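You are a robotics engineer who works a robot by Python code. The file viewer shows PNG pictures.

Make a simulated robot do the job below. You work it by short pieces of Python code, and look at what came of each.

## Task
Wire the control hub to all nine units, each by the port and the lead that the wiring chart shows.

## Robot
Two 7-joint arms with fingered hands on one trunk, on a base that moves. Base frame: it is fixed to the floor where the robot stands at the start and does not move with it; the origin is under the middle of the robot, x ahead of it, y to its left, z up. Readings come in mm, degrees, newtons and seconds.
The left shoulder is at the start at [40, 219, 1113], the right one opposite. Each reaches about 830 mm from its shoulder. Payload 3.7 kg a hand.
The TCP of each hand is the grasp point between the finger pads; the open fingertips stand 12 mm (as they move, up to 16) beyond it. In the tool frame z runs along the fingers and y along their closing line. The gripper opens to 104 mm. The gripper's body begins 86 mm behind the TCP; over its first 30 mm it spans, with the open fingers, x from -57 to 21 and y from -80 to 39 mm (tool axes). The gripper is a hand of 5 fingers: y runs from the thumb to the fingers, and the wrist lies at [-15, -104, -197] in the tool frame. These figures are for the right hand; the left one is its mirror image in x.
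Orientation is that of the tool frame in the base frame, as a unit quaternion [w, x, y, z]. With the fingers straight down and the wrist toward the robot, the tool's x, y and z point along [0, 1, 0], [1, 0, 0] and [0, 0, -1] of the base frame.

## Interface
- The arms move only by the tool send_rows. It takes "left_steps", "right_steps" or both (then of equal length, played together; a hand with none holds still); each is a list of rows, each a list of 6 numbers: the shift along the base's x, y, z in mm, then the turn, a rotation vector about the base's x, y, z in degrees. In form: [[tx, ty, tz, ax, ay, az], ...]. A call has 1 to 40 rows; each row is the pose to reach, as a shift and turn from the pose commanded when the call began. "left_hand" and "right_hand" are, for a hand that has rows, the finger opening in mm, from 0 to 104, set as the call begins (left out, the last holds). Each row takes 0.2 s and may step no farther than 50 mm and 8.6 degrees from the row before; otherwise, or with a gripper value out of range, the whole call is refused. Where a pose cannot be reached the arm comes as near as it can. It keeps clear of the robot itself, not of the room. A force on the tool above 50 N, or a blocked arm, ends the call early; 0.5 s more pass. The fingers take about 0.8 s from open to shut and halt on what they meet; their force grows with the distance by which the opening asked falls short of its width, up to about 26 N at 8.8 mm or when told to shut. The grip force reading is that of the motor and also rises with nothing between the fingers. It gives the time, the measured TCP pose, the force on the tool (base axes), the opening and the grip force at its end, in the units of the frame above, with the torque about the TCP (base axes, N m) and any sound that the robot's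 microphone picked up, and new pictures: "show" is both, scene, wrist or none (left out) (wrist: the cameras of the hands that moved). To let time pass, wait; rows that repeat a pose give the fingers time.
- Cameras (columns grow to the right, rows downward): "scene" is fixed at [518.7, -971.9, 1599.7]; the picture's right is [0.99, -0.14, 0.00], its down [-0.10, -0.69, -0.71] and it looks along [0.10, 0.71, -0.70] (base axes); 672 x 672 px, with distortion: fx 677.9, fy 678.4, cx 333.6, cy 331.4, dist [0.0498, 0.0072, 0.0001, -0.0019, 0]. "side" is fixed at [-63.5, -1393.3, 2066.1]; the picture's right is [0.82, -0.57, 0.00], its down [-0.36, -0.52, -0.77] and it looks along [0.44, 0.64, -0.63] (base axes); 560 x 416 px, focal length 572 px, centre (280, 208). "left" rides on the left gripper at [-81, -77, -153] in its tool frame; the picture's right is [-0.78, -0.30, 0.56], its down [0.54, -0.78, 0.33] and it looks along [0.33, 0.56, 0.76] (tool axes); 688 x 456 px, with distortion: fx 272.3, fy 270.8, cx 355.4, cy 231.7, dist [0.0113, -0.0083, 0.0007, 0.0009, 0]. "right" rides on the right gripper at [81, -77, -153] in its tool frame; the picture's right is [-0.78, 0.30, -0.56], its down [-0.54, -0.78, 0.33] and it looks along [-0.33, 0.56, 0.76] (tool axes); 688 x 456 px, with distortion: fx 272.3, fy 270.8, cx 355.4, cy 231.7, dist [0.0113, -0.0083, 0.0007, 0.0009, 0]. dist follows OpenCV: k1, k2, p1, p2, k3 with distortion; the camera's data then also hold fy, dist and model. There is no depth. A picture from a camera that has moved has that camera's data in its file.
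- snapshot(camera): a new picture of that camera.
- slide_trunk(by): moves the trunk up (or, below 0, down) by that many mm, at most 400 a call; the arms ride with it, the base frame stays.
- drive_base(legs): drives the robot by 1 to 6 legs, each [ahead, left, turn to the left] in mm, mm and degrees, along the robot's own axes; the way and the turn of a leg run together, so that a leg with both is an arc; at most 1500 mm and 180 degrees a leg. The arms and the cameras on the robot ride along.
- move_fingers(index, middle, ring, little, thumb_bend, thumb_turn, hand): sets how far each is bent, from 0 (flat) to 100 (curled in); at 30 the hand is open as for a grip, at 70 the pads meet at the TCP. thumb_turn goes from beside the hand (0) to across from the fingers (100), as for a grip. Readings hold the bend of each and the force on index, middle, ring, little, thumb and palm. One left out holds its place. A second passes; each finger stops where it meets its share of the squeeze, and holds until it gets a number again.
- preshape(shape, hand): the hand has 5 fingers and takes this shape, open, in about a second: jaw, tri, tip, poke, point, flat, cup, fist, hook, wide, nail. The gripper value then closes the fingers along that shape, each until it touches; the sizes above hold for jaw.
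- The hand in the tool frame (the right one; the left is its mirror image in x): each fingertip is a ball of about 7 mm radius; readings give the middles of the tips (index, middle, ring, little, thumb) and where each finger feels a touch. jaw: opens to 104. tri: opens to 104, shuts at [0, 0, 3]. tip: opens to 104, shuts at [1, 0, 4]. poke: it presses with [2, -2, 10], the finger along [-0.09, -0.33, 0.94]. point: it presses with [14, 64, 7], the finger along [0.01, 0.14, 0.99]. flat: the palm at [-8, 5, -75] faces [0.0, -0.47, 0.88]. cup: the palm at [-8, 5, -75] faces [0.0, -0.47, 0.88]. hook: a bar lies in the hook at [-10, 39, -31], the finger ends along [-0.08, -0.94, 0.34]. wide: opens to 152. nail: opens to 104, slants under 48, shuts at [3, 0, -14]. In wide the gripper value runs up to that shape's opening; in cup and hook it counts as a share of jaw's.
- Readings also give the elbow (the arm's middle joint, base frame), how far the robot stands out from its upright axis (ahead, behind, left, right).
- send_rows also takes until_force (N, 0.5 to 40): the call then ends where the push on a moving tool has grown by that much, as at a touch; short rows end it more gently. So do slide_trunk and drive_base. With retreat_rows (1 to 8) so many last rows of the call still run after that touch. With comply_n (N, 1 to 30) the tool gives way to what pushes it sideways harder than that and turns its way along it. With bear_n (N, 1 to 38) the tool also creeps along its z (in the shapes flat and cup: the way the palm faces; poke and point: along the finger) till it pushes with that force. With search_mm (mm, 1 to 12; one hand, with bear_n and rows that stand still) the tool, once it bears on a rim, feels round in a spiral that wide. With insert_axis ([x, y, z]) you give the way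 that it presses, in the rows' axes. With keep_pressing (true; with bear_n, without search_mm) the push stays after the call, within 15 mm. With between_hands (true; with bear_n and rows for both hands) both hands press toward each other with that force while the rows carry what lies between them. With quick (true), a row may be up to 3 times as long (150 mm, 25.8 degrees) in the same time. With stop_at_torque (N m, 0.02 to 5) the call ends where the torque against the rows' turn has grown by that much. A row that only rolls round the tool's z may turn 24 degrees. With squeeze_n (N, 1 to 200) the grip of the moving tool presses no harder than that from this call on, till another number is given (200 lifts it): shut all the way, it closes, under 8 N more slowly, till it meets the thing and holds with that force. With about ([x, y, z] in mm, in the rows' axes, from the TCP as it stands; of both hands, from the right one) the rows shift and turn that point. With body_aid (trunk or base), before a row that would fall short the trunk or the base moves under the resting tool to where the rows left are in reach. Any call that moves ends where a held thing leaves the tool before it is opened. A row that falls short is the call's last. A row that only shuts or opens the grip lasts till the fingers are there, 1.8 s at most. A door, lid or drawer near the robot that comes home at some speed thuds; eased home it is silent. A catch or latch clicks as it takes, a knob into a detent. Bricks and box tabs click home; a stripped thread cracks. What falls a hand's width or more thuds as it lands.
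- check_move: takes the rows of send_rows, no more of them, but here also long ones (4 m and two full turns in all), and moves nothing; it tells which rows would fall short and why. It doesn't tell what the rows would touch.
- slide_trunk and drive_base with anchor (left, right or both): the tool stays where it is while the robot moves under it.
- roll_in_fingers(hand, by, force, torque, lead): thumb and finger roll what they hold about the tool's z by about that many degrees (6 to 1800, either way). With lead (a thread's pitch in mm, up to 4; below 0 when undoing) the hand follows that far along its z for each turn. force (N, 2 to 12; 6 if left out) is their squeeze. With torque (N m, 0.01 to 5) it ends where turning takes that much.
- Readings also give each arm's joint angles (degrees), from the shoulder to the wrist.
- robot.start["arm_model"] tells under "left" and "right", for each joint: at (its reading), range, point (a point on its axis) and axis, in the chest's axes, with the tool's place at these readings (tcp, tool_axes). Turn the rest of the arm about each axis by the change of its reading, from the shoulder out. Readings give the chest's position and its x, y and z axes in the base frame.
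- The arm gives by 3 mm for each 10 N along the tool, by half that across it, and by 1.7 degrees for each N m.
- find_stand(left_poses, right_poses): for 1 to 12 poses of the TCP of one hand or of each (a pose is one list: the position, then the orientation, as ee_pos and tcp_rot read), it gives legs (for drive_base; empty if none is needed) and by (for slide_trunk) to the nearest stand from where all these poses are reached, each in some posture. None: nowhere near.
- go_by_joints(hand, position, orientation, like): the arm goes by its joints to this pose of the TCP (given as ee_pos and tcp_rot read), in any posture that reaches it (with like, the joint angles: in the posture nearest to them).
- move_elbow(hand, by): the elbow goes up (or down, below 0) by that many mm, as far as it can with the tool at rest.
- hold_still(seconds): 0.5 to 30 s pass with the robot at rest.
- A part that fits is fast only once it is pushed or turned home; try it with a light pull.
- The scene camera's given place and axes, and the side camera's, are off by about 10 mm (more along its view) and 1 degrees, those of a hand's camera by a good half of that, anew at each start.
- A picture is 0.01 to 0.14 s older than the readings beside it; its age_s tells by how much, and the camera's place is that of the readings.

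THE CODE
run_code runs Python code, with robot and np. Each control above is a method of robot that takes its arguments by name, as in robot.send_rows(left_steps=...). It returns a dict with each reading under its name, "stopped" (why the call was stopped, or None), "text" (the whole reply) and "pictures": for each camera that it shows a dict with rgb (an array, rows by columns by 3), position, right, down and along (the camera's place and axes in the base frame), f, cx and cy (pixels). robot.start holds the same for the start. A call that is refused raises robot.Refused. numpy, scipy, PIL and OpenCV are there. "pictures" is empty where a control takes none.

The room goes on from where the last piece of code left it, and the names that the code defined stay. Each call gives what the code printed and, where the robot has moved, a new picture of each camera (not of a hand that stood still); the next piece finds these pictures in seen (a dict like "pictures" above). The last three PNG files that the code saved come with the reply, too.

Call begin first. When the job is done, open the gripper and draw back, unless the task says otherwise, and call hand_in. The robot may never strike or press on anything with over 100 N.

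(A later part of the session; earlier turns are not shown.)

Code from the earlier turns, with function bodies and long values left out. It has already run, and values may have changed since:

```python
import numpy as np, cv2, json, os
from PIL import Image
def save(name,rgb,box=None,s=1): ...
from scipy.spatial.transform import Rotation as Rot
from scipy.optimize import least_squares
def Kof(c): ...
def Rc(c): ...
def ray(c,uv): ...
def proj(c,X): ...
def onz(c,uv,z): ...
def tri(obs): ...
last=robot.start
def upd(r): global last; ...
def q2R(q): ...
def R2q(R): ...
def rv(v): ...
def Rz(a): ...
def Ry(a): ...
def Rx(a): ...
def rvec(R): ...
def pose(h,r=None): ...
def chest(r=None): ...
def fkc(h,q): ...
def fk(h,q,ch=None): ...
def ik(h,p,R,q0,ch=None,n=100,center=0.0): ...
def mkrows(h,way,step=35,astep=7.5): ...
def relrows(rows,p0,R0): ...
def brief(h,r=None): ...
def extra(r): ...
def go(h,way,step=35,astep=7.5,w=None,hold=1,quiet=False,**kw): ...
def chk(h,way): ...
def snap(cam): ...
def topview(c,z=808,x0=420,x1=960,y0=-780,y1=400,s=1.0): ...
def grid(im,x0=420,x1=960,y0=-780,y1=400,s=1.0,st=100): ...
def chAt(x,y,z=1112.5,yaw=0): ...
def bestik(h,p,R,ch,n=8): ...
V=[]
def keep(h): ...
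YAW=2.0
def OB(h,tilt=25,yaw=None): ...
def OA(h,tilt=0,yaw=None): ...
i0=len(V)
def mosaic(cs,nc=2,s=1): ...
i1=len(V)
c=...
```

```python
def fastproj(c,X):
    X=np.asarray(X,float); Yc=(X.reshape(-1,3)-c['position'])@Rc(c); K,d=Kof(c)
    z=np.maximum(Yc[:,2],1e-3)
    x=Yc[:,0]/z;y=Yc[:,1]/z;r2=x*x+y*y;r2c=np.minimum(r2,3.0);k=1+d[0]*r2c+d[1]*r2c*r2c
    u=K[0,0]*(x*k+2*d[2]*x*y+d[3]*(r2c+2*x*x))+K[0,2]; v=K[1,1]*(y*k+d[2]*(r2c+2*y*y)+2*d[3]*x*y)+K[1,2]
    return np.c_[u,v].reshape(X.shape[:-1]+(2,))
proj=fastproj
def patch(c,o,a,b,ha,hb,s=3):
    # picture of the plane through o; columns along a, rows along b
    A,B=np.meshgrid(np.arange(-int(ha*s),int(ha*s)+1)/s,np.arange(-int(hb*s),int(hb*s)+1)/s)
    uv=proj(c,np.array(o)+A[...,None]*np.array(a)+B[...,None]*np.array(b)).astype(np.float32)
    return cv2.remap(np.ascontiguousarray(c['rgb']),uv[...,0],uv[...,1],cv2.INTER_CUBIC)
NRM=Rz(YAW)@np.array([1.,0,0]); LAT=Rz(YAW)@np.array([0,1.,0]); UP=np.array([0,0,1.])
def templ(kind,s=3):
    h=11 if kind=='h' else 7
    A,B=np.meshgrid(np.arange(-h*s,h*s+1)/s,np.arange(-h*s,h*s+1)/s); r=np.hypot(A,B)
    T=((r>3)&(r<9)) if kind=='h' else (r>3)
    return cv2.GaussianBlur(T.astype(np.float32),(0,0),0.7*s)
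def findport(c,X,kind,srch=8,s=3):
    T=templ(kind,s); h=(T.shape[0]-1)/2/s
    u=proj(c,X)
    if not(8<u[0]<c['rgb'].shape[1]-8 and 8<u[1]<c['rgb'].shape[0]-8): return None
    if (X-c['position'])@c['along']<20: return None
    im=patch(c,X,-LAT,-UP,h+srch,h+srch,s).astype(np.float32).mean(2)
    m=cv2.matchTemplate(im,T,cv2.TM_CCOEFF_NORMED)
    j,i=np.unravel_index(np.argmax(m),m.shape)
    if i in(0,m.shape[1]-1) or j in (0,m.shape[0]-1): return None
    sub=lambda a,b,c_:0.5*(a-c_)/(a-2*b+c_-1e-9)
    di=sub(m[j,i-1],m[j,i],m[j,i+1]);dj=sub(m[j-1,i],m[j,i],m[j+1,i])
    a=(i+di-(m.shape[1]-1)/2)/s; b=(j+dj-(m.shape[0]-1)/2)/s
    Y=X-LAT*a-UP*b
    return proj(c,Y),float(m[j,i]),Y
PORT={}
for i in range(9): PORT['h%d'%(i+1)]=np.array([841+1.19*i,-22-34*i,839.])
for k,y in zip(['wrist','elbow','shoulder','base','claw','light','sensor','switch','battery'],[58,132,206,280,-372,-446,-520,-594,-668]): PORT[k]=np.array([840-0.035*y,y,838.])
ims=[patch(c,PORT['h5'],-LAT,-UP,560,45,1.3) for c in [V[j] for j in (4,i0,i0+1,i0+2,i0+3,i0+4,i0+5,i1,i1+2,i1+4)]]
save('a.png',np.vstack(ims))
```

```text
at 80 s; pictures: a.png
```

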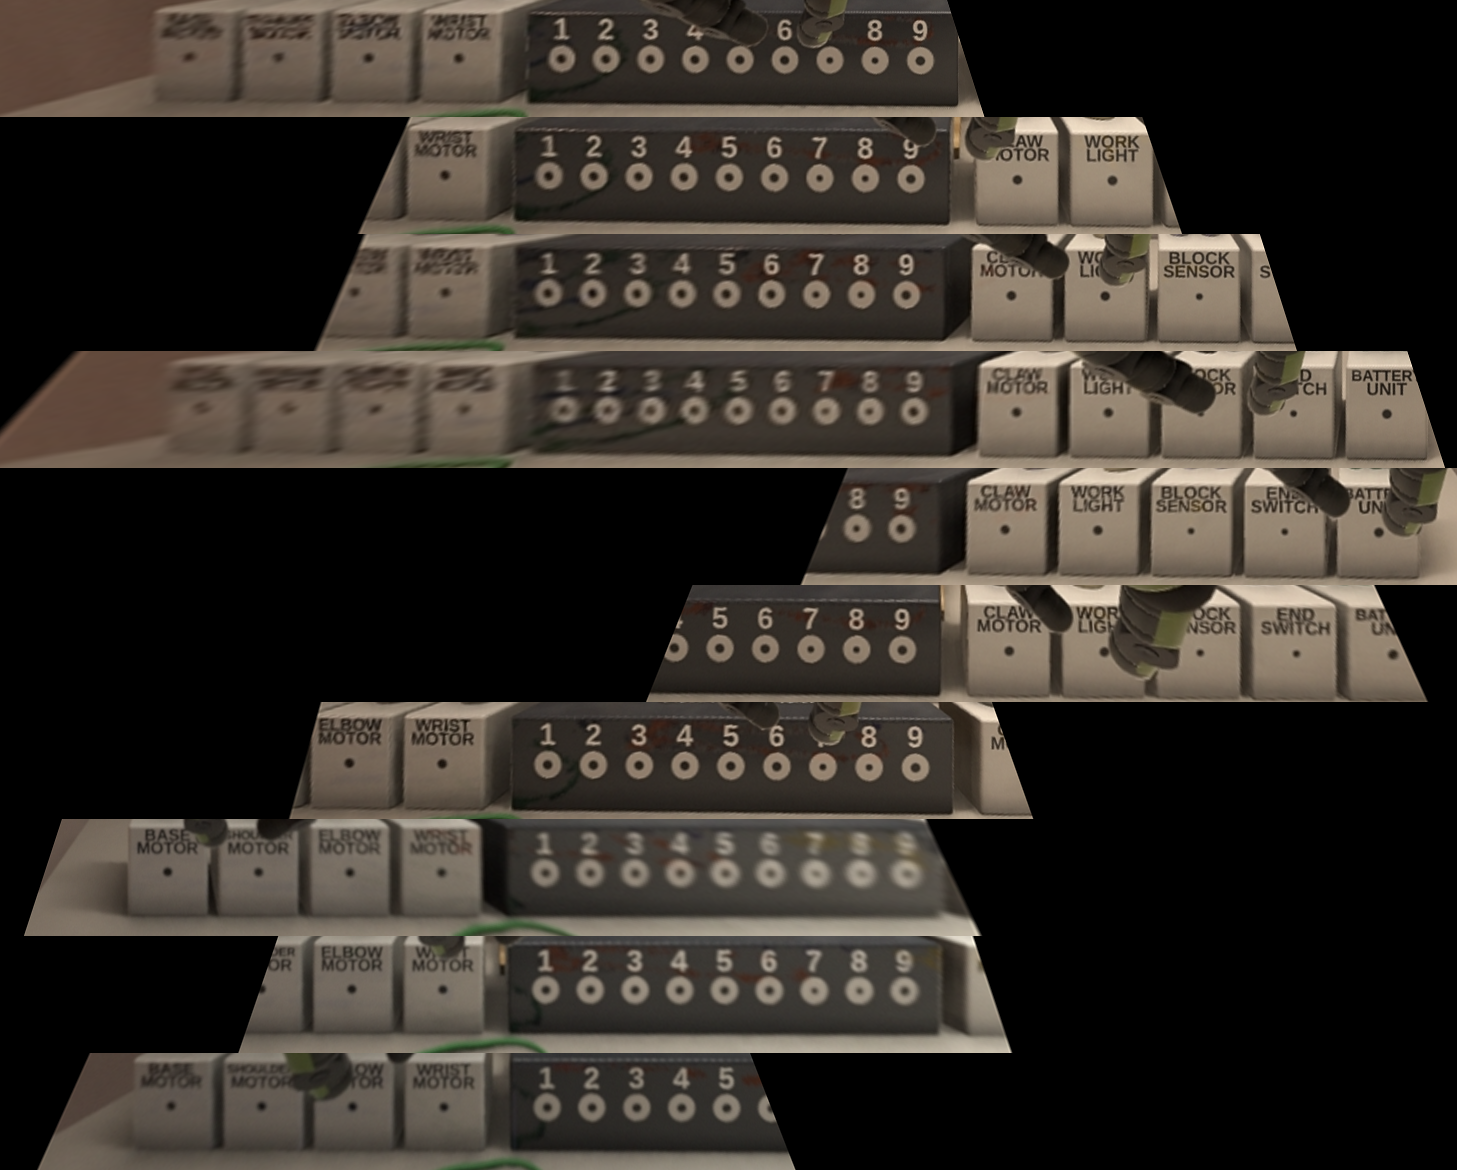

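```python
def templ(kind,s=3):
    h=12 if kind[0]=='h' else 8
    A,B=np.meshgrid(np.arange(-h*s,h*s+1)/s,np.arange(-h*s,h*s+1)/s); r=np.hypot(A,B)
    r0=2.6 if kind in('h7','h8','sensor','switch') else 3.6
    T=((r>r0)&(r<10.3)) if kind[0]=='h' else (r>r0)
    return cv2.GaussianBlur(T.astype(np.float32),(0,0),0.8*s)
for k,y in zip(['wrist','elbow','shoulder','base','claw','light','sensor','switch','battery'],[60,131,202,273,-374,-445,-516,-587,-658]): PORT[k]=np.array([840-0.035*y,y,838.])
# nominal mounts
NOM={}
for h in('left','right'):
    cs=[c for c in V if c['hand']==h]
    NOM[h]=(np.array([81 if h=='right' else -81,-76.6,-152.8]),Rot.from_matrix([c['tcp'][1].T@Rc(c) for c in cs]).mean().as_matrix())
    print(h,np.mean([c['tcp'][1].T@(c['position']-c['tcp'][0]) for c in cs],0))
def toolpose(c):
    # mean of the TCP reading and of the pose given with the picture
    t,Rm=NOM[c['hand']]; c0=c.get('raw',c)
    R2=Rc(c0)@Rm.T; p1,R1=c['tcp']
    R=Rot.from_matrix([R1,R2]).mean().as_matrix()
    return (p1+c0['position']-R@t)/2,R
HE={'left':np.zeros(6),'right':np.zeros(6)}
def camAt(c,p,R,he=None):
    h=c['hand']; he=HE[h] if he is None else he; t,Rm=NOM[h]
    M=R@rv(he[3:])@Rm
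    d=dict(c); d['raw']=c.get('raw',c); d['position']=p+R@(t+he[:3]); d['right'],d['down'],d['along']=M.T; d['tool']=(p,R)
    return d
def cal(c): return camAt(c,*toolpose(c))
def detect(c,srch,thr=0.8,maxd=520):
    o={}
    for k,X in PORT.items():
        if np.linalg.norm(X-c['position'])>maxd: continue
        f=findport(c,X,k,srch)
        if f and f[1]>thr: o[k]=f[0]
    return o
OBS=[detect(cal(c),14) for c in V]
print([len(o) for o in OBS])
names=list(PORT)
def runBA(V,OBS):
    n=len(V); TP=[toolpose(c) for c in V]
    x0=np.r_[HE['left'],HE['right'],np.concatenate([PORT[k] for k in names]),np.zeros(6*n)]
    def res(x,det=False):
        he={'left':x[:6],'right':x[6:12]}; P=x[12:12+54].reshape(18,3); d=x[66:].reshape(n,6); out=[];pv=[]
        for i,c in enumerate(V):
            if OBS[i]:
                cc=camAt(c,TP[i][0]+d[i,:3],rv(d[i,3:])@TP[i][1],he[c['hand']])
                ks=list(OBS[i]); e=proj(cc,P[[names.index(k) for k in ks]])-np.array([OBS[i][k] for k in ks])
                out.append(e.ravel()/0.2); pv.append(np.round(np.abs(e).max(),2))
        if det: return pv
        out+= [(d[:,:3]/0.7).ravel(),(d[:,3:]/0.15).ravel(),x[:3]/5,x[3:6]/0.6,x[6:9]/5,x[9:12]/0.6,(P-x0[12:66].reshape(18,3)).ravel()/30]
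        return np.concatenate(out)
    s=least_squares(res,x0,loss='soft_l1',f_scale=2,max_nfev=40)
    return s,res
s,res=runBA(V,OBS)
np.set_printoptions(precision=2)
print(res(s.x,True)); print(s.x[:12]); print(s.x[12:66].reshape(18,3)); print(s.x[66:].reshape(-1,6))
```

```text
left [ -81.1  -76.7 -153.2]
right [  79.9  -76.2 -152.7]
[11, 9, 5, 9, 11, 9, 7, 12, 10, 7, 7, 9, 11, 8, 5, 7, 8, 11, 11, 11, 9, 7]
[np.float64(0.16), np.float64(0.05), np.float64(0.11), np.float64(0.06), np.float64(0.07), np.float64(0.04), np.float64(0.07), np.float64(0.07), np.float64(0.06), np.float64(0.07), np.float64(0.05), np.float64(0.06), np.float64(0.05), np.float64(0.42), np.float64(0.08), np.float64(0.04), np.float64(0.06), np.float64(0.05), np.float64(0.06), np.float64(0.04), np.float64(0.1), np.float64(0.03)]
[-2.6   7.11  5.27  0.32  0.03 -0.36 -6.    8.92 10.47 -0.4  -0.34 -0.47]
[[ 844.83  -20.57  836.87]
 [ 846.1   -54.53  836.92]
 [ 847.32  -88.7   836.92]
 [ 848.55 -122.69  836.91]
 [ 849.72 -156.73  836.93]
 [ 850.9  -190.72  836.97]
 [ 852.12 -224.73  836.96]
 [ 853.3  -258.72  837.03]
 [ 854.47 -292.7   837.04]
 [ 841.8    58.46  836.88]
 [ 839.25  128.46  836.88]
 [ 836.77  198.39  836.94]
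 [ 834.3   268.4   836.89]
 [ 857.04 -371.56  836.94]
 [ 859.5  -441.53  836.96]
 [ 862.18 -511.43  836.85]
 [ 864.81 -581.46  836.69]
 [ 867.68 -651.22  836.36]]
[[-0.13 -0.38  0.05 -0.04  0.02 -0.01]
 [-0.25  0.02 -0.05 -0.02  0.05  0.09]
 [-0.27  0.09  0.08 -0.    0.04  0.04]
 [ 0.23  0.31 -0.11  0.03 -0.01  0.01]
 [-0.35  0.44 -0.24  0.01  0.03  0.07]
 [ 0.39  0.18  0.53  0.05 -0.12  0.  ]
 [-0.39 -0.22  0.14 -0.01  0.06 -0.01]
 [-0.04 -0.27 -0.1   0.01  0.01  0.02]
 [-0.28 -0.99 -0.11 -0.04  0.02 -0.05]
 [ 0.2   0.56  0.14  0.02 -0.02 -0.03]
 [-0.29 -0.23 -0.06 -0.01  0.02  0.04]
 [ 0.01  0.25  0.44  0.04 -0.04  0.02]
 [ 0.07 -0.46  0.26  0.01 -0.02 -0.  ]
 [-0.19  0.78 -0.71 -0.    0.05 -0.06]
 [ 0.39  0.09 -0.23 -0.03 -0.04 -0.03]
 [ 0.02  0.06  0.33 -0.03 -0.04 -0.01]
 [ 0.13 -0.43 -0.1   0.03  0.   -0.02]
 [-0.19  0.42 -0.28 -0.02  0.03  0.01]
 [ 0.22  0.38 -0.12 -0.   -0.01  0.01]
 [ 0.34 -0.13  0.03  0.03 -0.02  0.06]
 [ 0.36 -0.56 -0.04 -0.01 -0.02 -0.04]
 [-0.01 -0.03  0.16 -0.01 -0.01 -0.02]]
at 80 s; pictures: none, as the robot has not moved
```

```python
def applyBA(s):
    HE['left']=s.x[:6].copy();HE['right']=s.x[6:12].copy()
    for k,X in zip(names,s.x[12:66].reshape(18,3)): PORT[k]=X.copy()
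applyBA(s)
OBS=[detect(cal(c),4,0.85) for c in V]; print([len(o) for o in OBS])
s,res=runBA(V,OBS); applyBA(s); print(res(s.x,True)); print(s.x[:12]); print(s.x[12:66].reshape(18,3))
J=s.jac; C=np.linalg.inv(J.T@J); print('sd',np.sqrt(np.diag(C))[:15])
VC=[]
for c,d in zip(V,s.x[66:].reshape(-1,6)):
    p,R=toolpose(c); VC.append(camAt(c,p+d[:3],rv(d[3:])@R))
dv=PORT['h1']-PORT['h9']; YAW=np.degrees(np.arctan2(-dv[0],dv[1])); print(YAW,np.linalg.norm(dv)/8)
NRM=Rz(YAW)@np.array([1.,0,0]); LAT=Rz(YAW)@np.array([0,1.,0])
for k in names: print(k,PORT[k]@NRM,PORT[k]@LAT)
def overlay(c,pts,box,s=5,rad=None,col=(0,255,255),im=None):
    if im is None: im=np.array(Image.fromarray(c['rgb']).crop(box).resize(((box[2]-box[0])*s,(box[3]-box[1])*s),Image.LANCZOS))
    for X in pts:
        u=(proj(c,X)+0.5-box[:2])*s-0.5
        rr=2 if rad is None else rad*c['f']/((X-c['position'])@c['along'])*s
        cv2.circle(im,(int(round(u[0])),int(round(u[1]))),int(rr),col,1,cv2.LINE_AA)
    return im
ims=[]
for h,c in(('right',VC[i0+4]),('left',VC[i1+4])):
    p,R=c['tool']; ims.append(overlay(c,[p+R@np.array(t) for t in last[h+'_fingertips']],(290,220,420,370),5,7))
save('a.png',np.hstack(ims))
save('b.png',np.vstack([patch(VC[j],PORT['h5'],-LAT,-UP,180,45,3.5) for j in (i0,i0+5,i1+2)]))
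```

```text
[9, 9, 5, 9, 11, 9, 7, 12, 11, 7, 7, 8, 11, 7, 6, 7, 9, 11, 11, 11, 9, 7]
[np.float64(0.19), np.float64(0.06), np.float64(0.12), np.float64(0.06), np.float64(0.08), np.float64(0.04), np.float64(0.07), np.float64(0.04), np.float64(0.06), np.float64(0.04), np.float64(0.05), np.float64(0.02), np.float64(0.07), np.float64(0.05), np.float64(0.08), np.float64(0.04), np.float64(0.06), np.float64(0.06), np.float64(0.06), np.float64(0.04), np.float64(0.07), np.float64(0.03)]
[-2.54  7.17  5.33  0.33  0.02 -0.36 -6.01  8.95 10.53 -0.39 -0.34 -0.46]
[[ 844.9   -20.61  836.87]
 [ 846.14  -54.56  836.88]
 [ 847.35  -88.72  836.89]
 [ 848.58 -122.71  836.86]
 [ 849.75 -156.74  836.89]
 [ 850.93 -190.73  836.91]
 [ 852.14 -224.75  836.91]
 [ 853.33 -258.74  836.96]
 [ 854.5  -292.71  836.96]
 [ 841.86   58.41  836.83]
 [ 839.35  128.43  836.83]
 [ 836.84  198.36  836.89]
 [ 834.43  268.37  836.83]
 [ 857.07 -371.57  836.86]
 [ 859.54 -441.54  836.87]
 [ 862.19 -511.45  836.77]
 [ 864.84 -581.49  836.61]
 [ 872.52 -651.36  833.65]]
sd [1.04 0.75 1.42 0.1  0.13 0.09 0.99 0.69 1.4  0.09 0.12 0.08 0.59 0.52 1.28]
2.0204478187683104 34.034028500423965
h1 843.648960277474 -50.38398055033401
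h2 843.689944201841 -84.36076637199318
h3 843.6912805397507 -118.53807800528544
h4 843.7271298553237 -152.5557397120678
h5 843.6928308243592 -186.60525122937634
h6 843.673938937923 -220.61228988103653
h7 843.6908732748524 -254.65007815166308
h8 843.6727071751287 -288.6596714062866
h9 843.648960277474 -322.6561916603768
wrist 843.3970063932499 28.697706975507074
elbow 843.3566406015515 98.75401184399745
shoulder 843.3179761000916 168.73134237008327
base 843.3687602516613 238.78798083223305
claw 843.4393441275865 -401.55885830034214
light 843.4346083054492 -471.57186217268577
sensor 843.6253598468129 -541.5292664077022
switch 843.804721373875 -611.6240557614227
battery 849.0105540992812 -681.7160635475091
at 80 s; pictures: a.png, b.png
```

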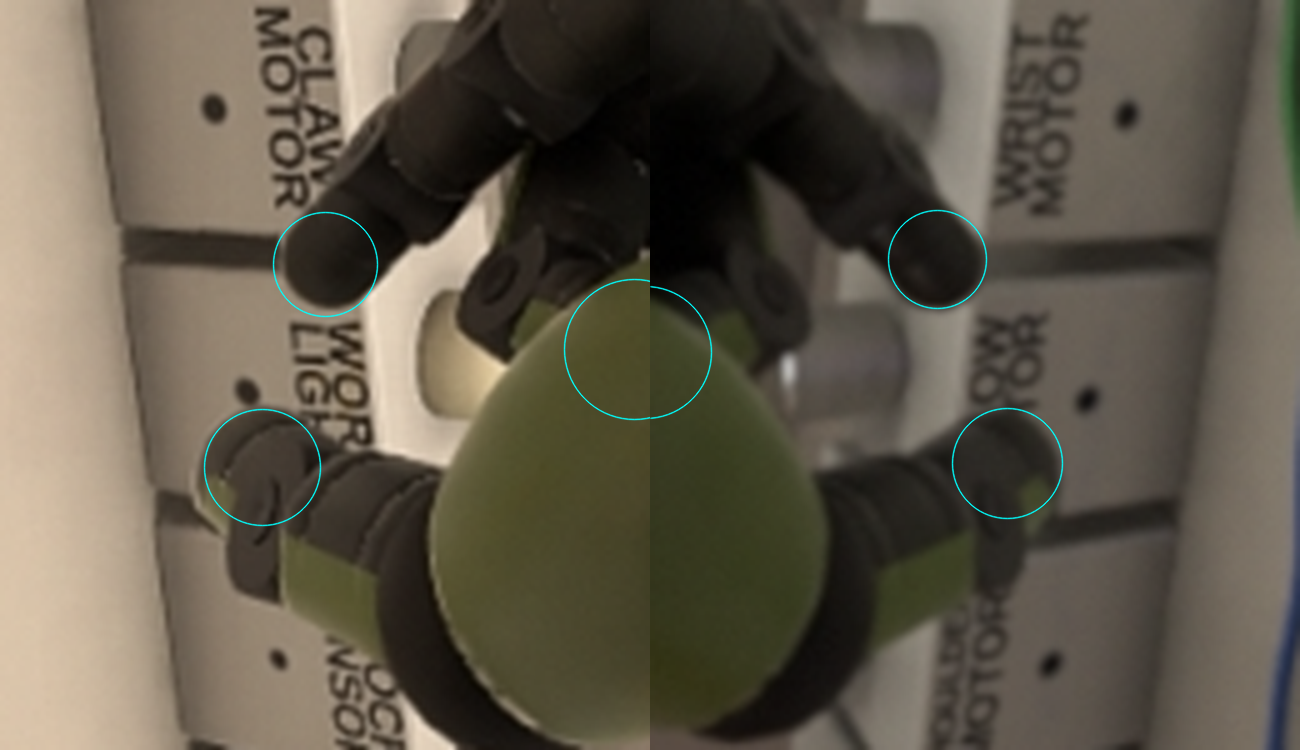

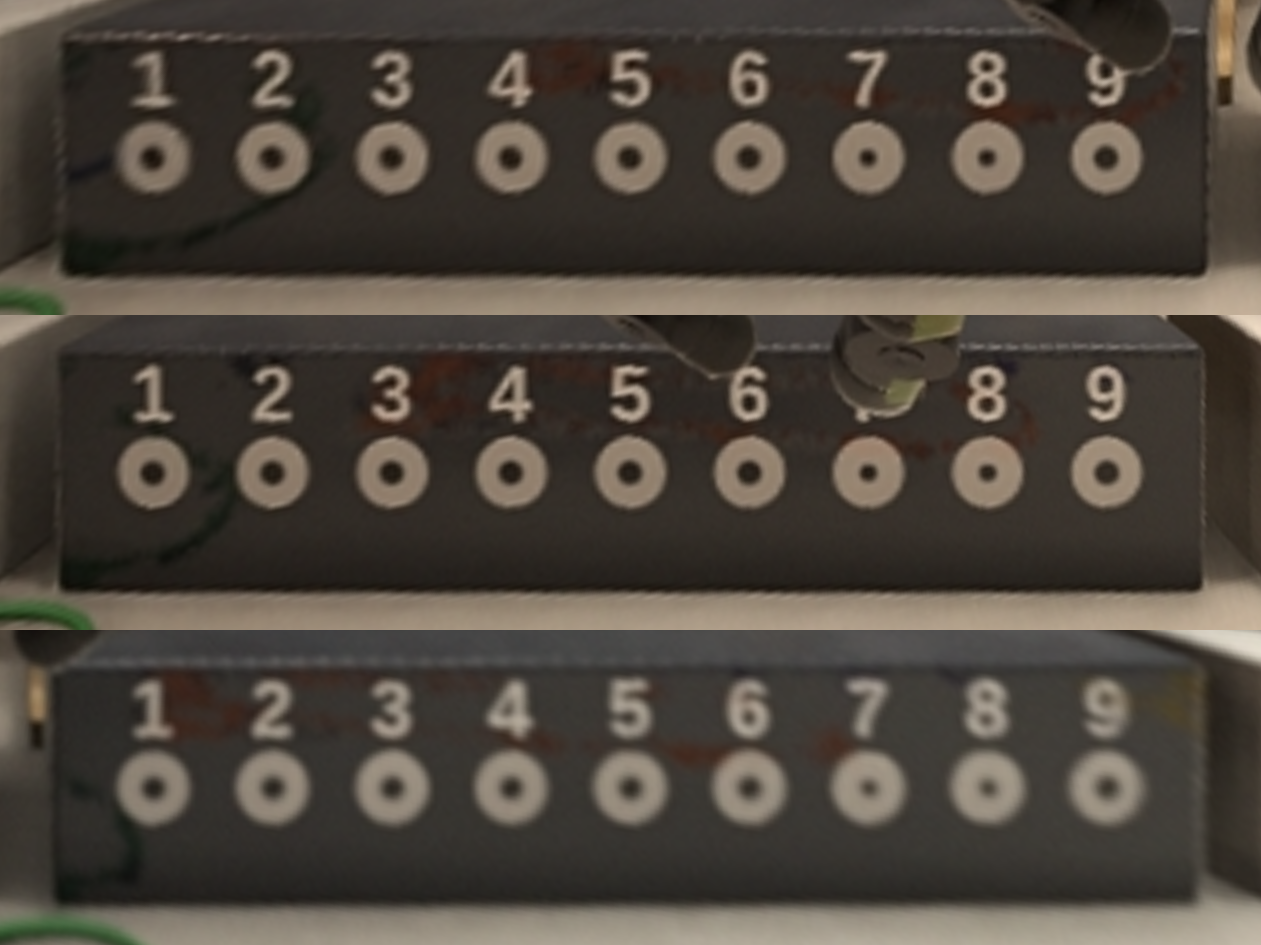

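```python
WF=Rz(YAW)
def W2B(v): return np.asarray(v,float)@WF.T
def B2W(v): return np.asarray(v,float)@WF
PORT['battery']=W2B([843.5,-681.6,836.8]); PORT['switch']=W2B([843.5,-611.6,836.8])
def crop(c,u,h=40,s=6):
    b=(int(u[0]-h),int(u[1]-h),int(u[0]+h),int(u[1]+h))
    return np.array(Image.fromarray(c['rgb']).crop(b).resize((2*h*s,2*h*s),Image.LANCZOS))
save('a.png',mosaic([crop(VC[i0+5],(72,165),60,4),crop(VC[i0+5],(203,50),60,4),crop(VC[i0+2],(133,280),60,4),crop(VC[i0+1],(172,370),60,4),crop(VC[i1+2],(520,140),60,4),crop(VC[i1+3],(535,115),60,4)],3))
# triangulate some pin tips
print('orange1 tip',tri([(VC[i0+5],(206,14)),(VC[i1+4],(596,158)),(VC[i1+2],(531,167))]))
print('hub foot', [ (B2W(PORT['h5'])[2]-(v-157.5)/3.5) for v in (274,37)])
```

```text
orange1 tip (array([681.04, -43.02, 805.44]), [array([0.3, 0.1]), array([ 0. , -0.3]), array([0.4, 0.1])])
hub foot [np.float64(803.600477598206), np.float64(871.3147633124918)]
at 80 s; pictures: a.png
```

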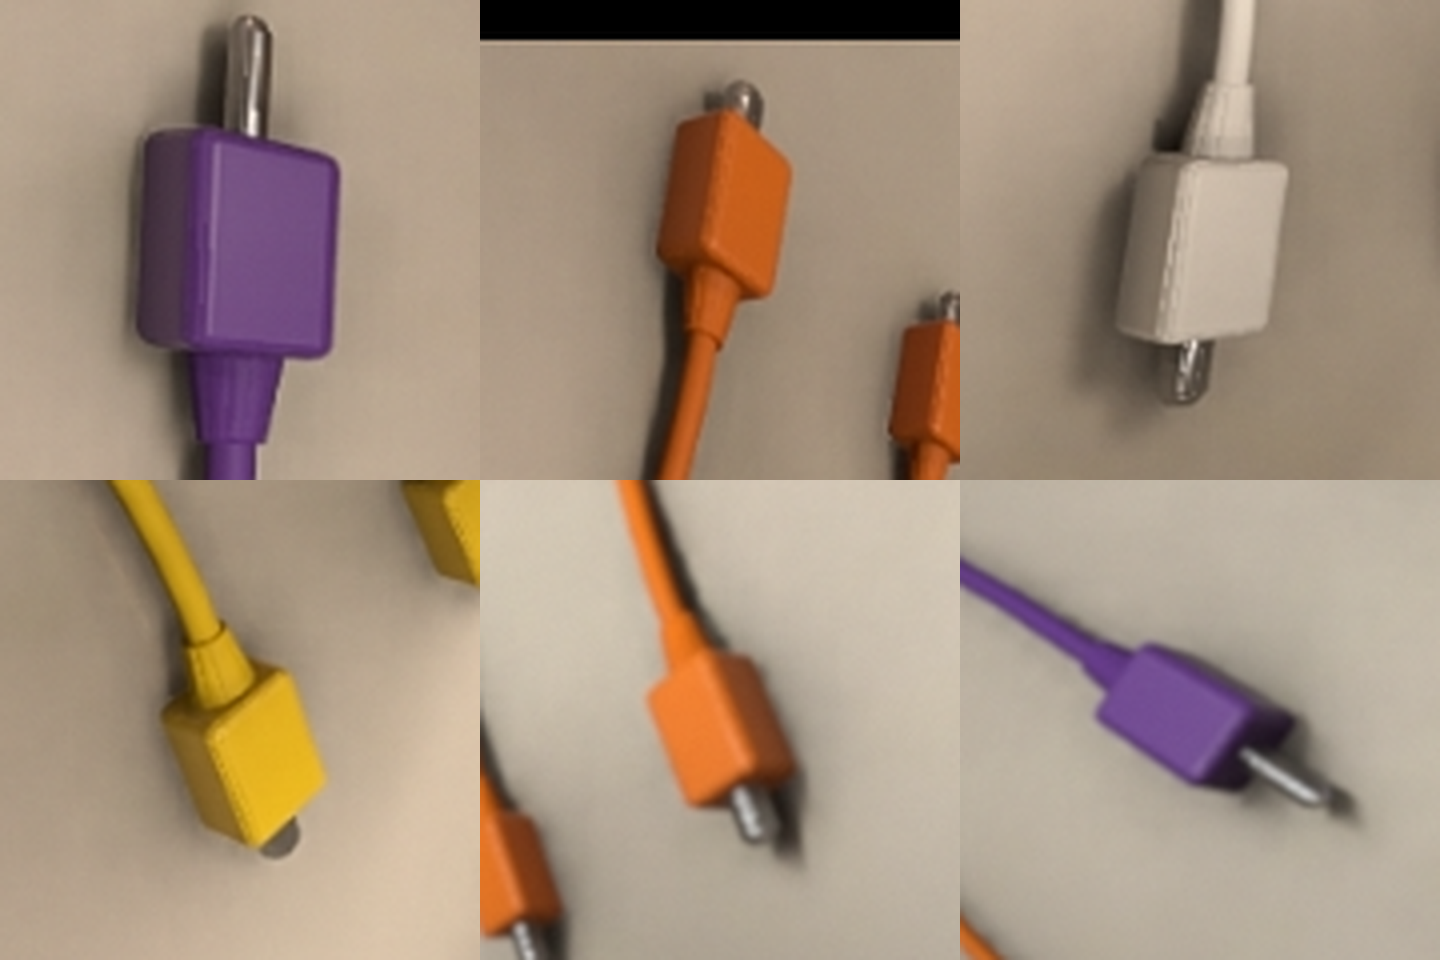

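```python
def sph(n=60):
    i=np.arange(n)+.5; ph=np.arccos(1-2*i/n); th=np.pi*(1+5**.5)*i
    return np.c_[np.cos(th)*np.sin(ph),np.sin(th)*np.sin(ph),np.cos(ph)]
SP=sph(120); CI=np.c_[np.zeros(32),np.cos(np.arange(32)*np.pi/16),np.sin(np.arange(32)*np.pi/16)]
DIM={'big':np.array([24,16,12,2.75,11,4.2,2.8,10.]),'thin':np.array([24,16,12,1.75,14,4.2,2.8,10.])}
def parts(d):
    L,W,H,rp,lp,b1,b2,lb=d; e=1.3
    body=np.vstack([SP*e+np.array([sx*(L/2-e),sy*(W/2-e),sz*(H/2-e)]) for sx in(-1,1) for sy in(-1,1) for sz in(-1,1)])
    pin=np.vstack([CI*rp+[L/2,0,0],SP*rp+[L/2+lp-rp,0,0]])
    boot=np.vstack([CI*b1+[-L/2,0,0],CI*b2+[-L/2-lb,0,0]])
    return [body,pin,boot]
def silh(c,p,R,d,ds=1.5,occ=None):
    ps=parts(d); uv=[proj(c,q@R.T+p).astype(np.float32) for q in ps]
    hi=[cv2.convexHull(u,returnPoints=False).ravel() for u in uv]; hp=[u[i] for u,i in zip(uv,hi)]
    cab=np.vstack([CI*2.6+[-d[0]/2-d[7]+1,0,0],CI*3.5+[-d[0]/2-d[7]-10,0,0]]); hp.append(cv2.convexHull(proj(c,cab@R.T+p).astype(np.float32)).reshape(-1,2))
    out=[]
    for k in range(3):
        H=hp[k]; cen=H.mean(0); seg=np.roll(H,-1,0)-H; ln=np.linalg.norm(seg,axis=1)+1e-9; cum=np.r_[0,np.cumsum(ln)]
        for t in np.arange(0,cum[-1],ds):
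            j=min(np.searchsorted(cum,t,'right')-1,len(H)-1); a=(t-cum[j])/ln[j]; u=H[j]+a*seg[j]
            n=np.array([seg[j,1],-seg[j,0]])/ln[j]
            if n@(u-cen)<0: n=-n
            if any(cv2.pointPolygonTest(hp[m],(float(u[0]),float(u[1])),True)>-0.7 for m in range(4) if m!=k): continue
            if not(3<u[0]<c['rgb'].shape[1]-4 and 3<u[1]<c['rgb'].shape[0]-4): continue
            if occ is not None and occ[int(round(u[1])),int(round(u[0]))]: continue
            out.append((k,hi[k][j],hi[k][(j+1)%len(H)],a,u[0],u[1],n[0],n[1]))
    return np.array(out).reshape(-1,8)
def feat(c):
    if 'ft' not in c:
        lab=cv2.cvtColor(c['rgb'].astype(np.float32)/255,cv2.COLOR_RGB2Lab); lab[...,1:]*=1.6
        c['ft']=cv2.GaussianBlur(lab,(0,0),0.5)
    return c['ft']
def edgefind(c,sl,rng_):
    t=np.arange(-rng_-1,rng_+1.01,0.25); U=(sl[:,None,4:6]+t[None,:,None]*sl[:,None,6:8]).astype(np.float32)
    pr=cv2.remap(feat(c),U[...,0],U[...,1],cv2.INTER_CUBIC,borderMode=cv2.BORDER_REPLICATE)
    g=np.linalg.norm(pr[:,4:]-pr[:,:-4],axis=2); tt=t[2:-2]
    loc=np.zeros_like(g,bool); loc[:,1:-1]=(g[:,1:-1]>=g[:,:-2])&(g[:,1:-1]>=g[:,2:])
    sc=np.where(loc,g,0)*np.exp(-tt**2/(2*(rng_*0.7)**2)); j=np.clip(sc.argmax(1),1,g.shape[1]-2); i=np.arange(len(j))
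    a,b,e=g[i,j-1],g[i,j],g[i,j+1]; off=tt[j]+0.25*np.clip(0.5*(a-e)/(a-2*b+e-1e-9),-1,1)
    return off,np.clip(sc.max(1)/8,0,1)
def fitplug(cs,p,R,d,sig,fitdim=False,ranges=(4,3,2,2,1.5,1.5),occ=None):
    # sig: prior spread of shift (plug axes, mm) and turn (plug axes, deg)
    x=np.zeros(14); sig=np.r_[np.array(sig,float),np.full(8,2.0 if fitdim else 1e-3)]
    un=lambda x:(p+R@x[:3],R@rv(x[3:6]),d+x[6:])
    for rg in ranges:
        pp,RR,dd=un(x); data=[]
        for i,c in enumerate(cs):
            sl=silh(c,pp,RR,dd,occ=None if occ is None else occ[i])
            if len(sl)<5: continue
            off,w=edgefind(c,sl,rg); data.append((c,sl,off,w))
        def res(y,raw=False):
            pp,RR,dd=un(y*sig); ps=parts(dd); o0=np.cumsum([0]+[len(q) for q in ps]); A=np.vstack(ps); out=[]
            for c,sl,off,w in data:
                k=sl[:,0].astype(int); X=A[o0[k]+sl[:,1].astype(int)]*(1-sl[:,3:4])+A[o0[k]+sl[:,2].astype(int)]*sl[:,3:4]
                e=((proj(c,X@RR.T+pp)-sl[:,4:6])*sl[:,6:8]).sum(1)-off
                out.append(e if raw else w*e/0.5)
            if raw: return np.concatenate(out)
            return np.concatenate(out+[y*1.0])
        s=least_squares(res,x/sig,loss='soft_l1',f_scale=1.0,max_nfev=8,diff_step=None); x=s.x*sig
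    e=res(s.x,True)
    return (*un(x),float(np.median(np.abs(e))),float(np.mean(np.abs(e)<0.6)))
def drawplug(c,p,R,d,h=40,s=5,occ=None,cen=None):
    u=proj(c,p if cen is None else cen); b=np.array([int(u[0]-h),int(u[1]-h)]); im=crop(c,u,h,s)
    for q in silh(c,p,R,d,1.5,occ):
        v=(q[4:6]+0.5-b)*s-0.5; cv2.circle(im,(int(round(v[0])),int(round(v[1]))),1,(0,255,255),-1)
    return im
ZT=803.5
def tv(c,xy,h=40,s=4,z=None):
    return patch(c,[xy[0],xy[1],ZT+6 if z is None else z],[0,-1,0],[-1,0,0],h,h,s)
print(onz(VC[i0+5],(203,43),ZT+6),onz(VC[i0+5],(72,166),ZT+6),onz(VC[i0+5],(257,86),ZT+6))
p,R,d,m,fr=fitplug([VC[j] for j in (i0+5,i0+6,4,i1+2,i1+3,i1+4)],onz(VC[i0+5],(203,43),ZT+6),Rz(95),DIM['big'],[5,5,3,5,5,10],True)
print(p,rvec(R),d,m,fr); ims=[drawplug(VC[j],p,R,d) for j in (i0+5,i0+6,i1+3)]
cs=[VC[j] for j in (i0+5,4,3,5,i1+3)]
p,R,d,m,fr=fitplug(cs,onz(VC[i0+5],(72,166),ZT+6),Rz(100),DIM['thin'],[5,5,3,5,5,10],True)
print(p,rvec(R),d,m,fr); ims+=[drawplug(VC[j],p,R,d,66,3) for j in (i0+5,4,i1+3)]
ims=[cv2.resize(i,(400,400)) for i in ims]
save('a.png',mosaic(ims,3))
```

```text
[682.52 -65.11 809.5 ] [ 647.92 -167.88  809.5 ] [730.8  -55.68 809.5 ]
[683.95 -62.17 807.42] [ 0.2   0.3  98.41] [23.08 12.3  12.38  2.88  9.77  3.89  2.46  9.89] 0.2873912383967254 0.8116197183098591
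[ 648.73 -167.46  807.25] [  5.67  -1.58 104.41] [23.37 12.15 12.61  0.75 13.19  4.48  3.52  9.37] 0.3625883575891417 0.7029126213592233
at 80 s; pictures: a.png
```

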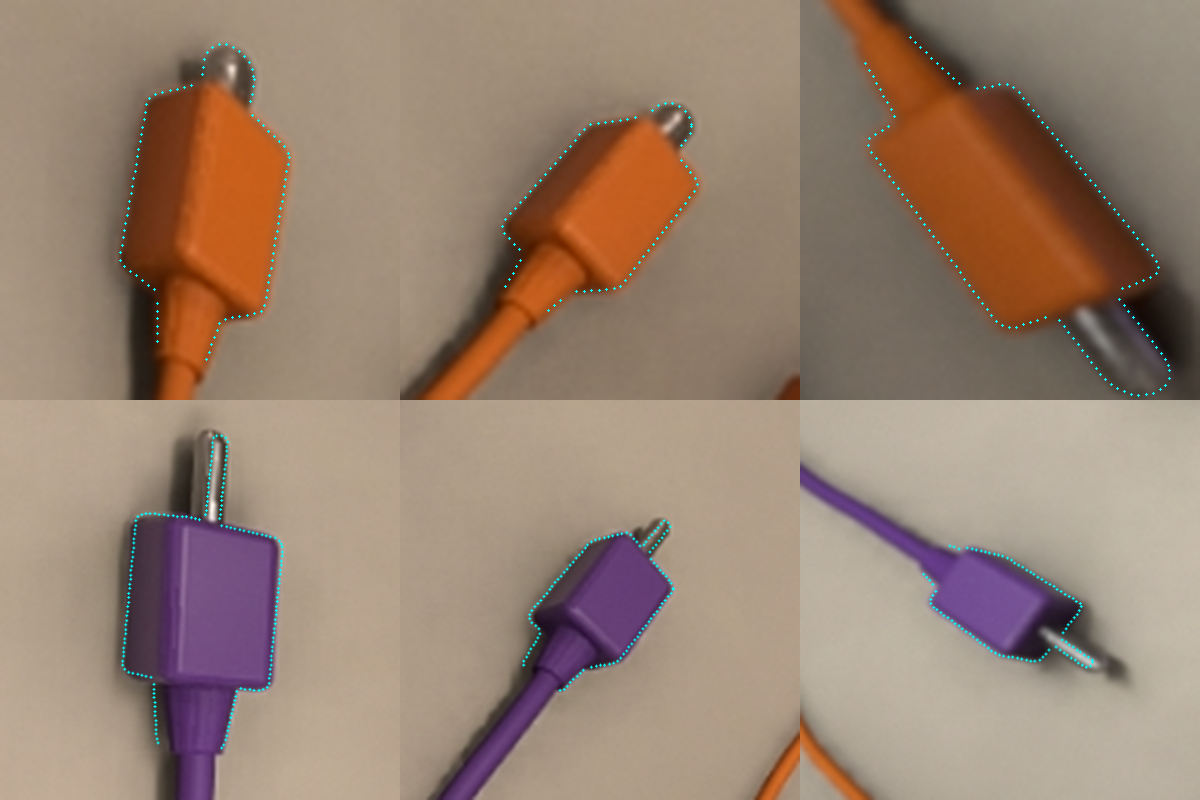

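```python
DIM={'big':np.array([23,12.2,12.2,2.75,9.8,3.9,2.5,10.]),'thin':np.array([23,12.2,12.2,1.75,14,3.9,2.5,10.])}
ZT=801.3
def drive_to(x,y,hd=None,**kw):
    hd=YAW if hd is None else hd
    bx,by,bh=last['robot x, y, heading']; d=Rz(-bh)@np.array([x-bx,y-by,0]); t=hd-bh
    if abs(t)<1.5: t=0
    r=upd(robot.drive_base(legs=[[float(d[0]),float(d[1]),float(t)]],**kw)); extra(r)
    print('base',r['robot x, y, heading'],r['stopped'],'chest',r['chest position']); return r
def look(h):
    c=snap(h); c['tcp']=pose(h); c['hand']=h; return cal(c)
def yawof(R): return np.degrees(np.arctan2(R[1,0],R[0,0]))
PL={}
cs=[VC[j] for j in (i0+5,i0+6,4,i1+2,i1+3,i1+4)]
p,R,d,m,fr=fitplug(cs,onz(VC[i0+5],(257,86),ZT+6),Rz(98),DIM['big'],[5,5,1,2,2,10]); print(p,rvec(R),m,fr); PL['oA']=(p,R)
r=go('left',[((720,220,980),None),((670,100,1000),OB('left',25,40))])
drive_to(280,-280)
TILT=35
p,R=PL['oA']; Rg=OB('left',TILT,yawof(R))
way=[(p+[0,0,110],Rg),(p+[0,0,45],Rg)]
chk('left',way)
```

```text
[733.55 -54.89 807.28] [-0.47 -1.06 98.57] 0.2098766802092988 0.9177777777777778
left t=81 pos [668.3, 101.4, 1001.2] F [1.0, -0.1, 0.0] w 15.8 gf 0.0 q [60.3, 52.7, -42.1, 125.4, 60.5, -84.5, -1.6] elb [412.8, 353.3, 1045.1] stop None
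base [280.8, -276.9, 1.9] None chest [284.6, -281.1, 1132.7]
every row is in reach
left fingertips at the last pose, as now bent (base frame): [[748.0, -49.0, 849.0], [732.0, -74.0, 896.0], [728.0, -66.0, 912.0], [726.0, -61.0, 924.0], [717.0, -54.0, 850.0]]
at 83 s; pictures: scene, right, left, side
```

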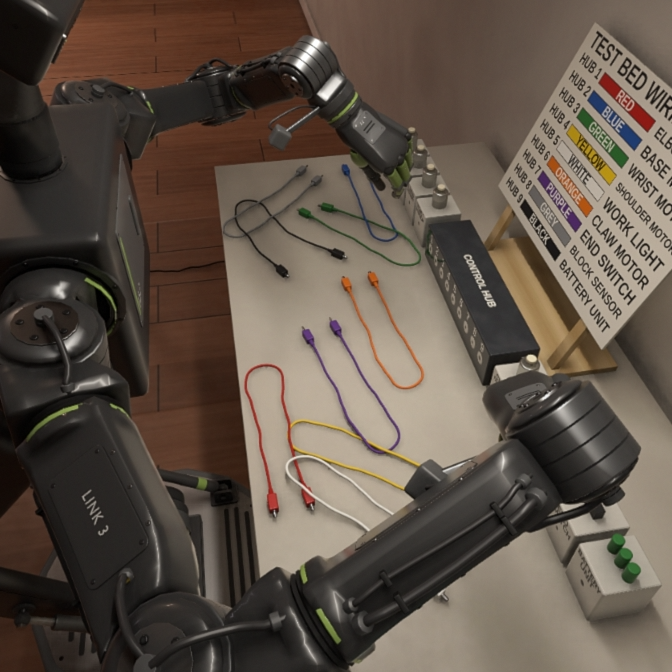

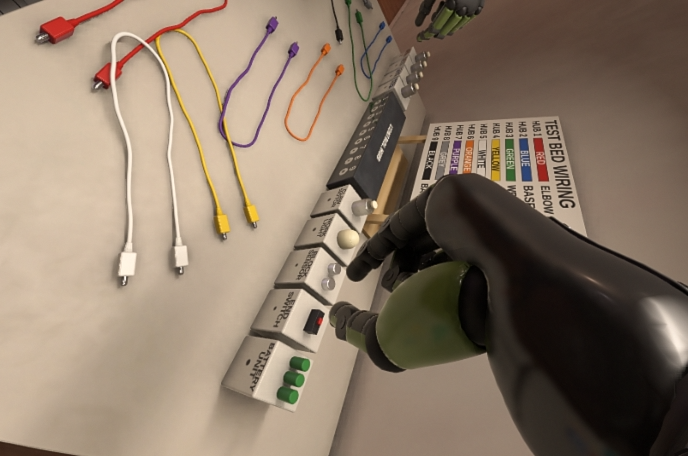

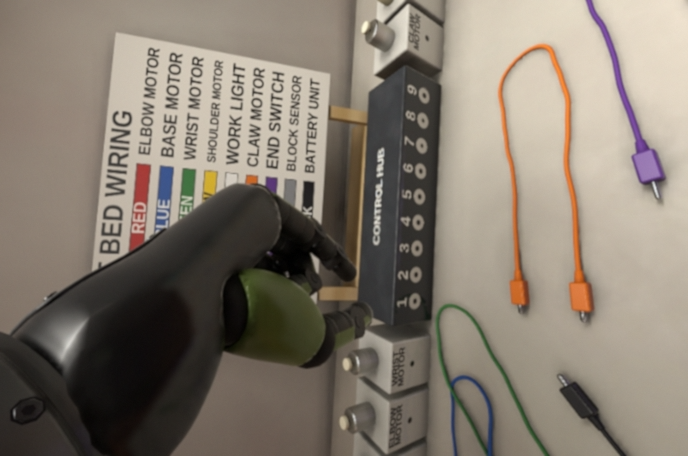

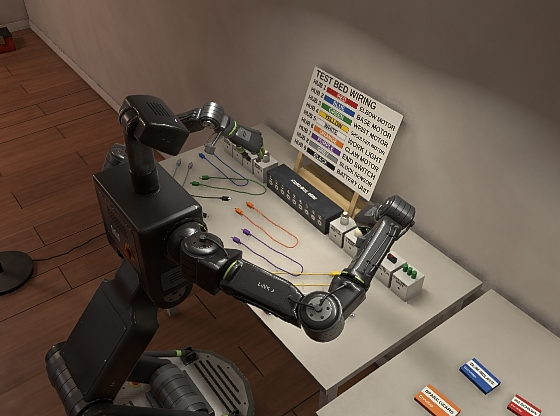

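```python
USED=set()
def localize(c,srch=5,verbose=True,sp=1.0,sr=0.15):
    o={k:v for k,v in detect(c,srch,0.85).items() if k not in USED}
    if len(o)<2:
        if verbose: print('localize: too few',list(o))
        return c,np.zeros(6)
    p,R=c['tool']; ks=list(o); X=np.array([PORT[k] for k in ks]); U=np.array([o[k] for k in ks])
    f=lambda x:np.r_[((proj(camAt(c,p+x[:3],rv(x[3:])@R),X)-U)/0.2).ravel(),x[:3]/sp,x[3:]/sr]
    s=least_squares(f,np.zeros(6),loss='soft_l1',f_scale=2)
    if verbose: print('localize',c['hand'],len(ks),s.x,'res',np.round(np.abs(f(s.x)[:-6]).max()*.2,2))
    return camAt(c,p+s.x[:3],rv(s.x[3:])@R),s.x
for h in('left','right'): localize(look(h),8,sp=3)
r=go('left',way,w=30,hold=3)
c,_=localize(look('left'))
pp,RR,d,m,fr=fitplug([c],p,R,DIM['big'],[2,2,0.3,1,1,4]); print(pp,rvec(RR),m,fr)
save('a.png',drawplug(c,pp,RR,d,60,5)); print(last['left_fingertips'])
```

```text
localize left 12 [ 0.17 -0.91  0.18  0.02 -0.   -0.04] res 0.08
localize right 5 [-0.08  0.11 -0.3   0.03  0.   -0.05] res 0.05
left t=86 pos [731.0, -53.1, 851.0] F [-0.3, 0.4, -0.1] w 29.0 gf 0.1 q [83.5, 33.9, -104.6, 115.3, 38.0, -106.7, 77.2] elb [578.8, 113.6, 1097.8] stop None
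localize left 5 [ 0.83 -0.18  0.38 -0.06 -0.02  0.01] res 0.07
[733.28 -54.68 807.19] [-1.71 -0.06 97.9 ] 0.18307057021576828 0.9464285714285714
[[-1.3, 22.1, 4.2], [8.6, -4.4, -47.3], [25.7, -6.4, -54.9], [36.3, -8.1, -61.9], [0.3, -22.4, 2.8]]
at 86 s; pictures: scene, left, side, a.png
```

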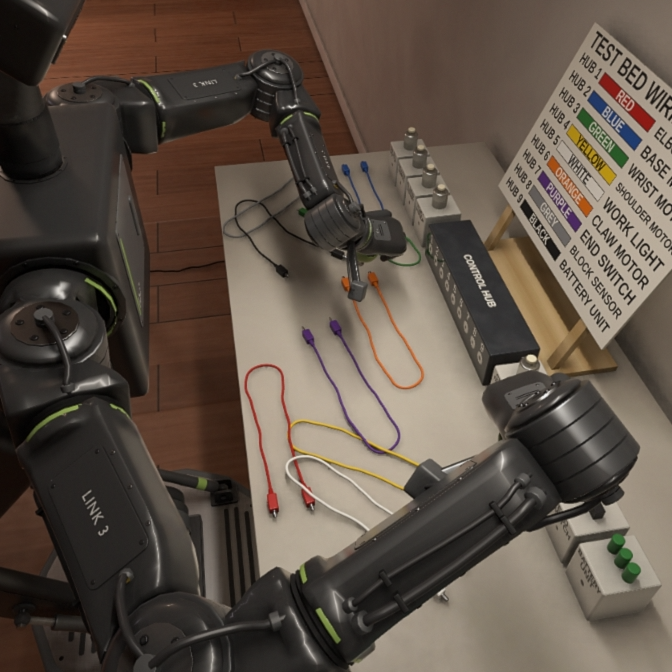

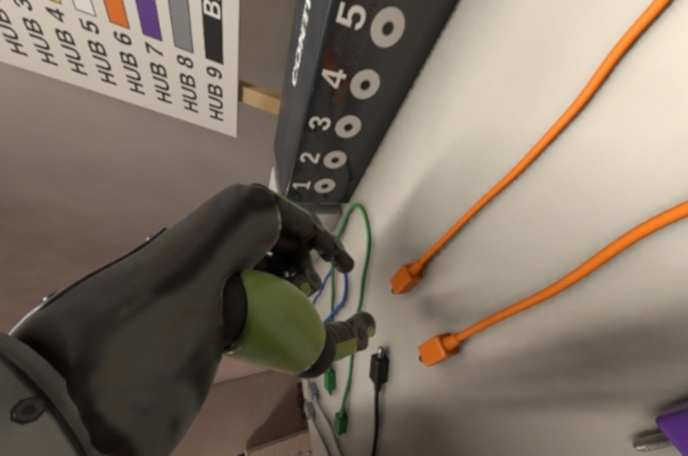

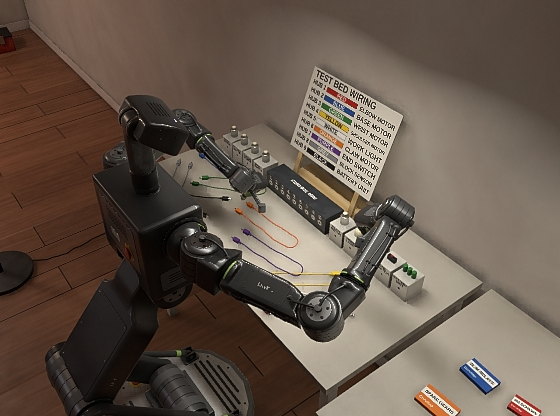

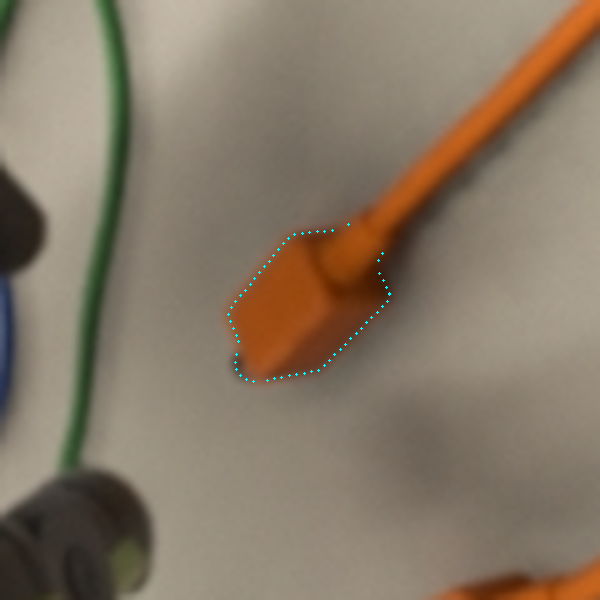

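```python
def rel(h,d,w=(0,0,0),n=None,hold=2,hand=None,quiet=False,**kw):
    d=np.array(d,float);w=np.array(w,float)
    if n is None: n=max(1,int(np.ceil(max(np.linalg.norm(d)/20,np.linalg.norm(w)/5))))
    rows=[(np.r_[d,w]*(i+1)/n).tolist() for i in range(n)]; rows+=[rows[-1]]*hold
    a={h+'_steps':rows}
    if hand is not None: a[h+'_hand']=hand
    r=upd(robot.send_rows(**a,**kw)); extra(r)
    if not quiet: brief(h)
    return r
def fine(h,p,R,est,**kw):
    return rel(h,p-est[0],rvec(R@est[1].T),**kw)
MID=np.array([0,0,3.6])
h='left'
Rg=OB(h,TILT,yawof(RR)); G=pp-1.5*RR[:,0]; G[2]=ZT+7
Tg=G-Rg@MID
fine(h,Tg+[0,0,12],Rg,c['tool'])
c,_=localize(look(h)); print(c['tool'][0]-Tg, rvec(Rg@c['tool'][1].T))
r=fine(h,Tg+[0,0,-4],Rg,c['tool'],n=10,hold=1,until_force=2.5)
c,_=localize(look(h)); print(c['tool'][0]-Tg, r['left_finger forces'],r['left_fingertips'])
save('a.png',drawplug(c,pp,RR,d,60,5))
```

```text
left t=88 pos [734.8, -59.1, 821.4] F [0.1, 0.2, 1.0] w 29.0 gf 0.0 q [80.3, 31.9, -105.9, 111.9, 35.2, -104.6, 77.9] elb [582.8, 104.0, 1078.2] stop None
localize left 5 [ 0.41 -0.31  0.68 -0.11 -0.03  0.01] res 0.11
[ 1.46 -0.68 11.64] [ 0.07 -0.17 -0.05]
   >> stopped in row 10 (left hand): the force on the tool changed by as much as was asked; the commanded pose now lies on the row's line, as far along as the tool got
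left t=90 pos [734.4, -58.1, 811.6] F [-0.3, 0.0, 0.2] w 30.2 gf 0.0 q [79.1, 31.6, -106.4, 111.0, 34.0, -103.9, 78.3] elb [584.2, 99.3, 1072.7] stop stopped in row 10 (left hand): the force on the tool changed by as much as was asked; the commanded pose now lies on the row's line, as far along as the tool got
localize left 4 [ 0.15 -0.72  0.35 -0.02 -0.01 -0.02] res 0.1
[ 0.98 -0.64  0.93] [0.0, 0.0, 0.1, 0.0, 0.1, 0.1] [[-0.5, 21.6, 3.9], [8.6, -4.4, -47.3], [25.7, -6.4, -54.9], [36.3, -8.1, -61.9], [-0.5, -22.1, 3.2]]
at 90 s; pictures: scene, left, side, a.png
```

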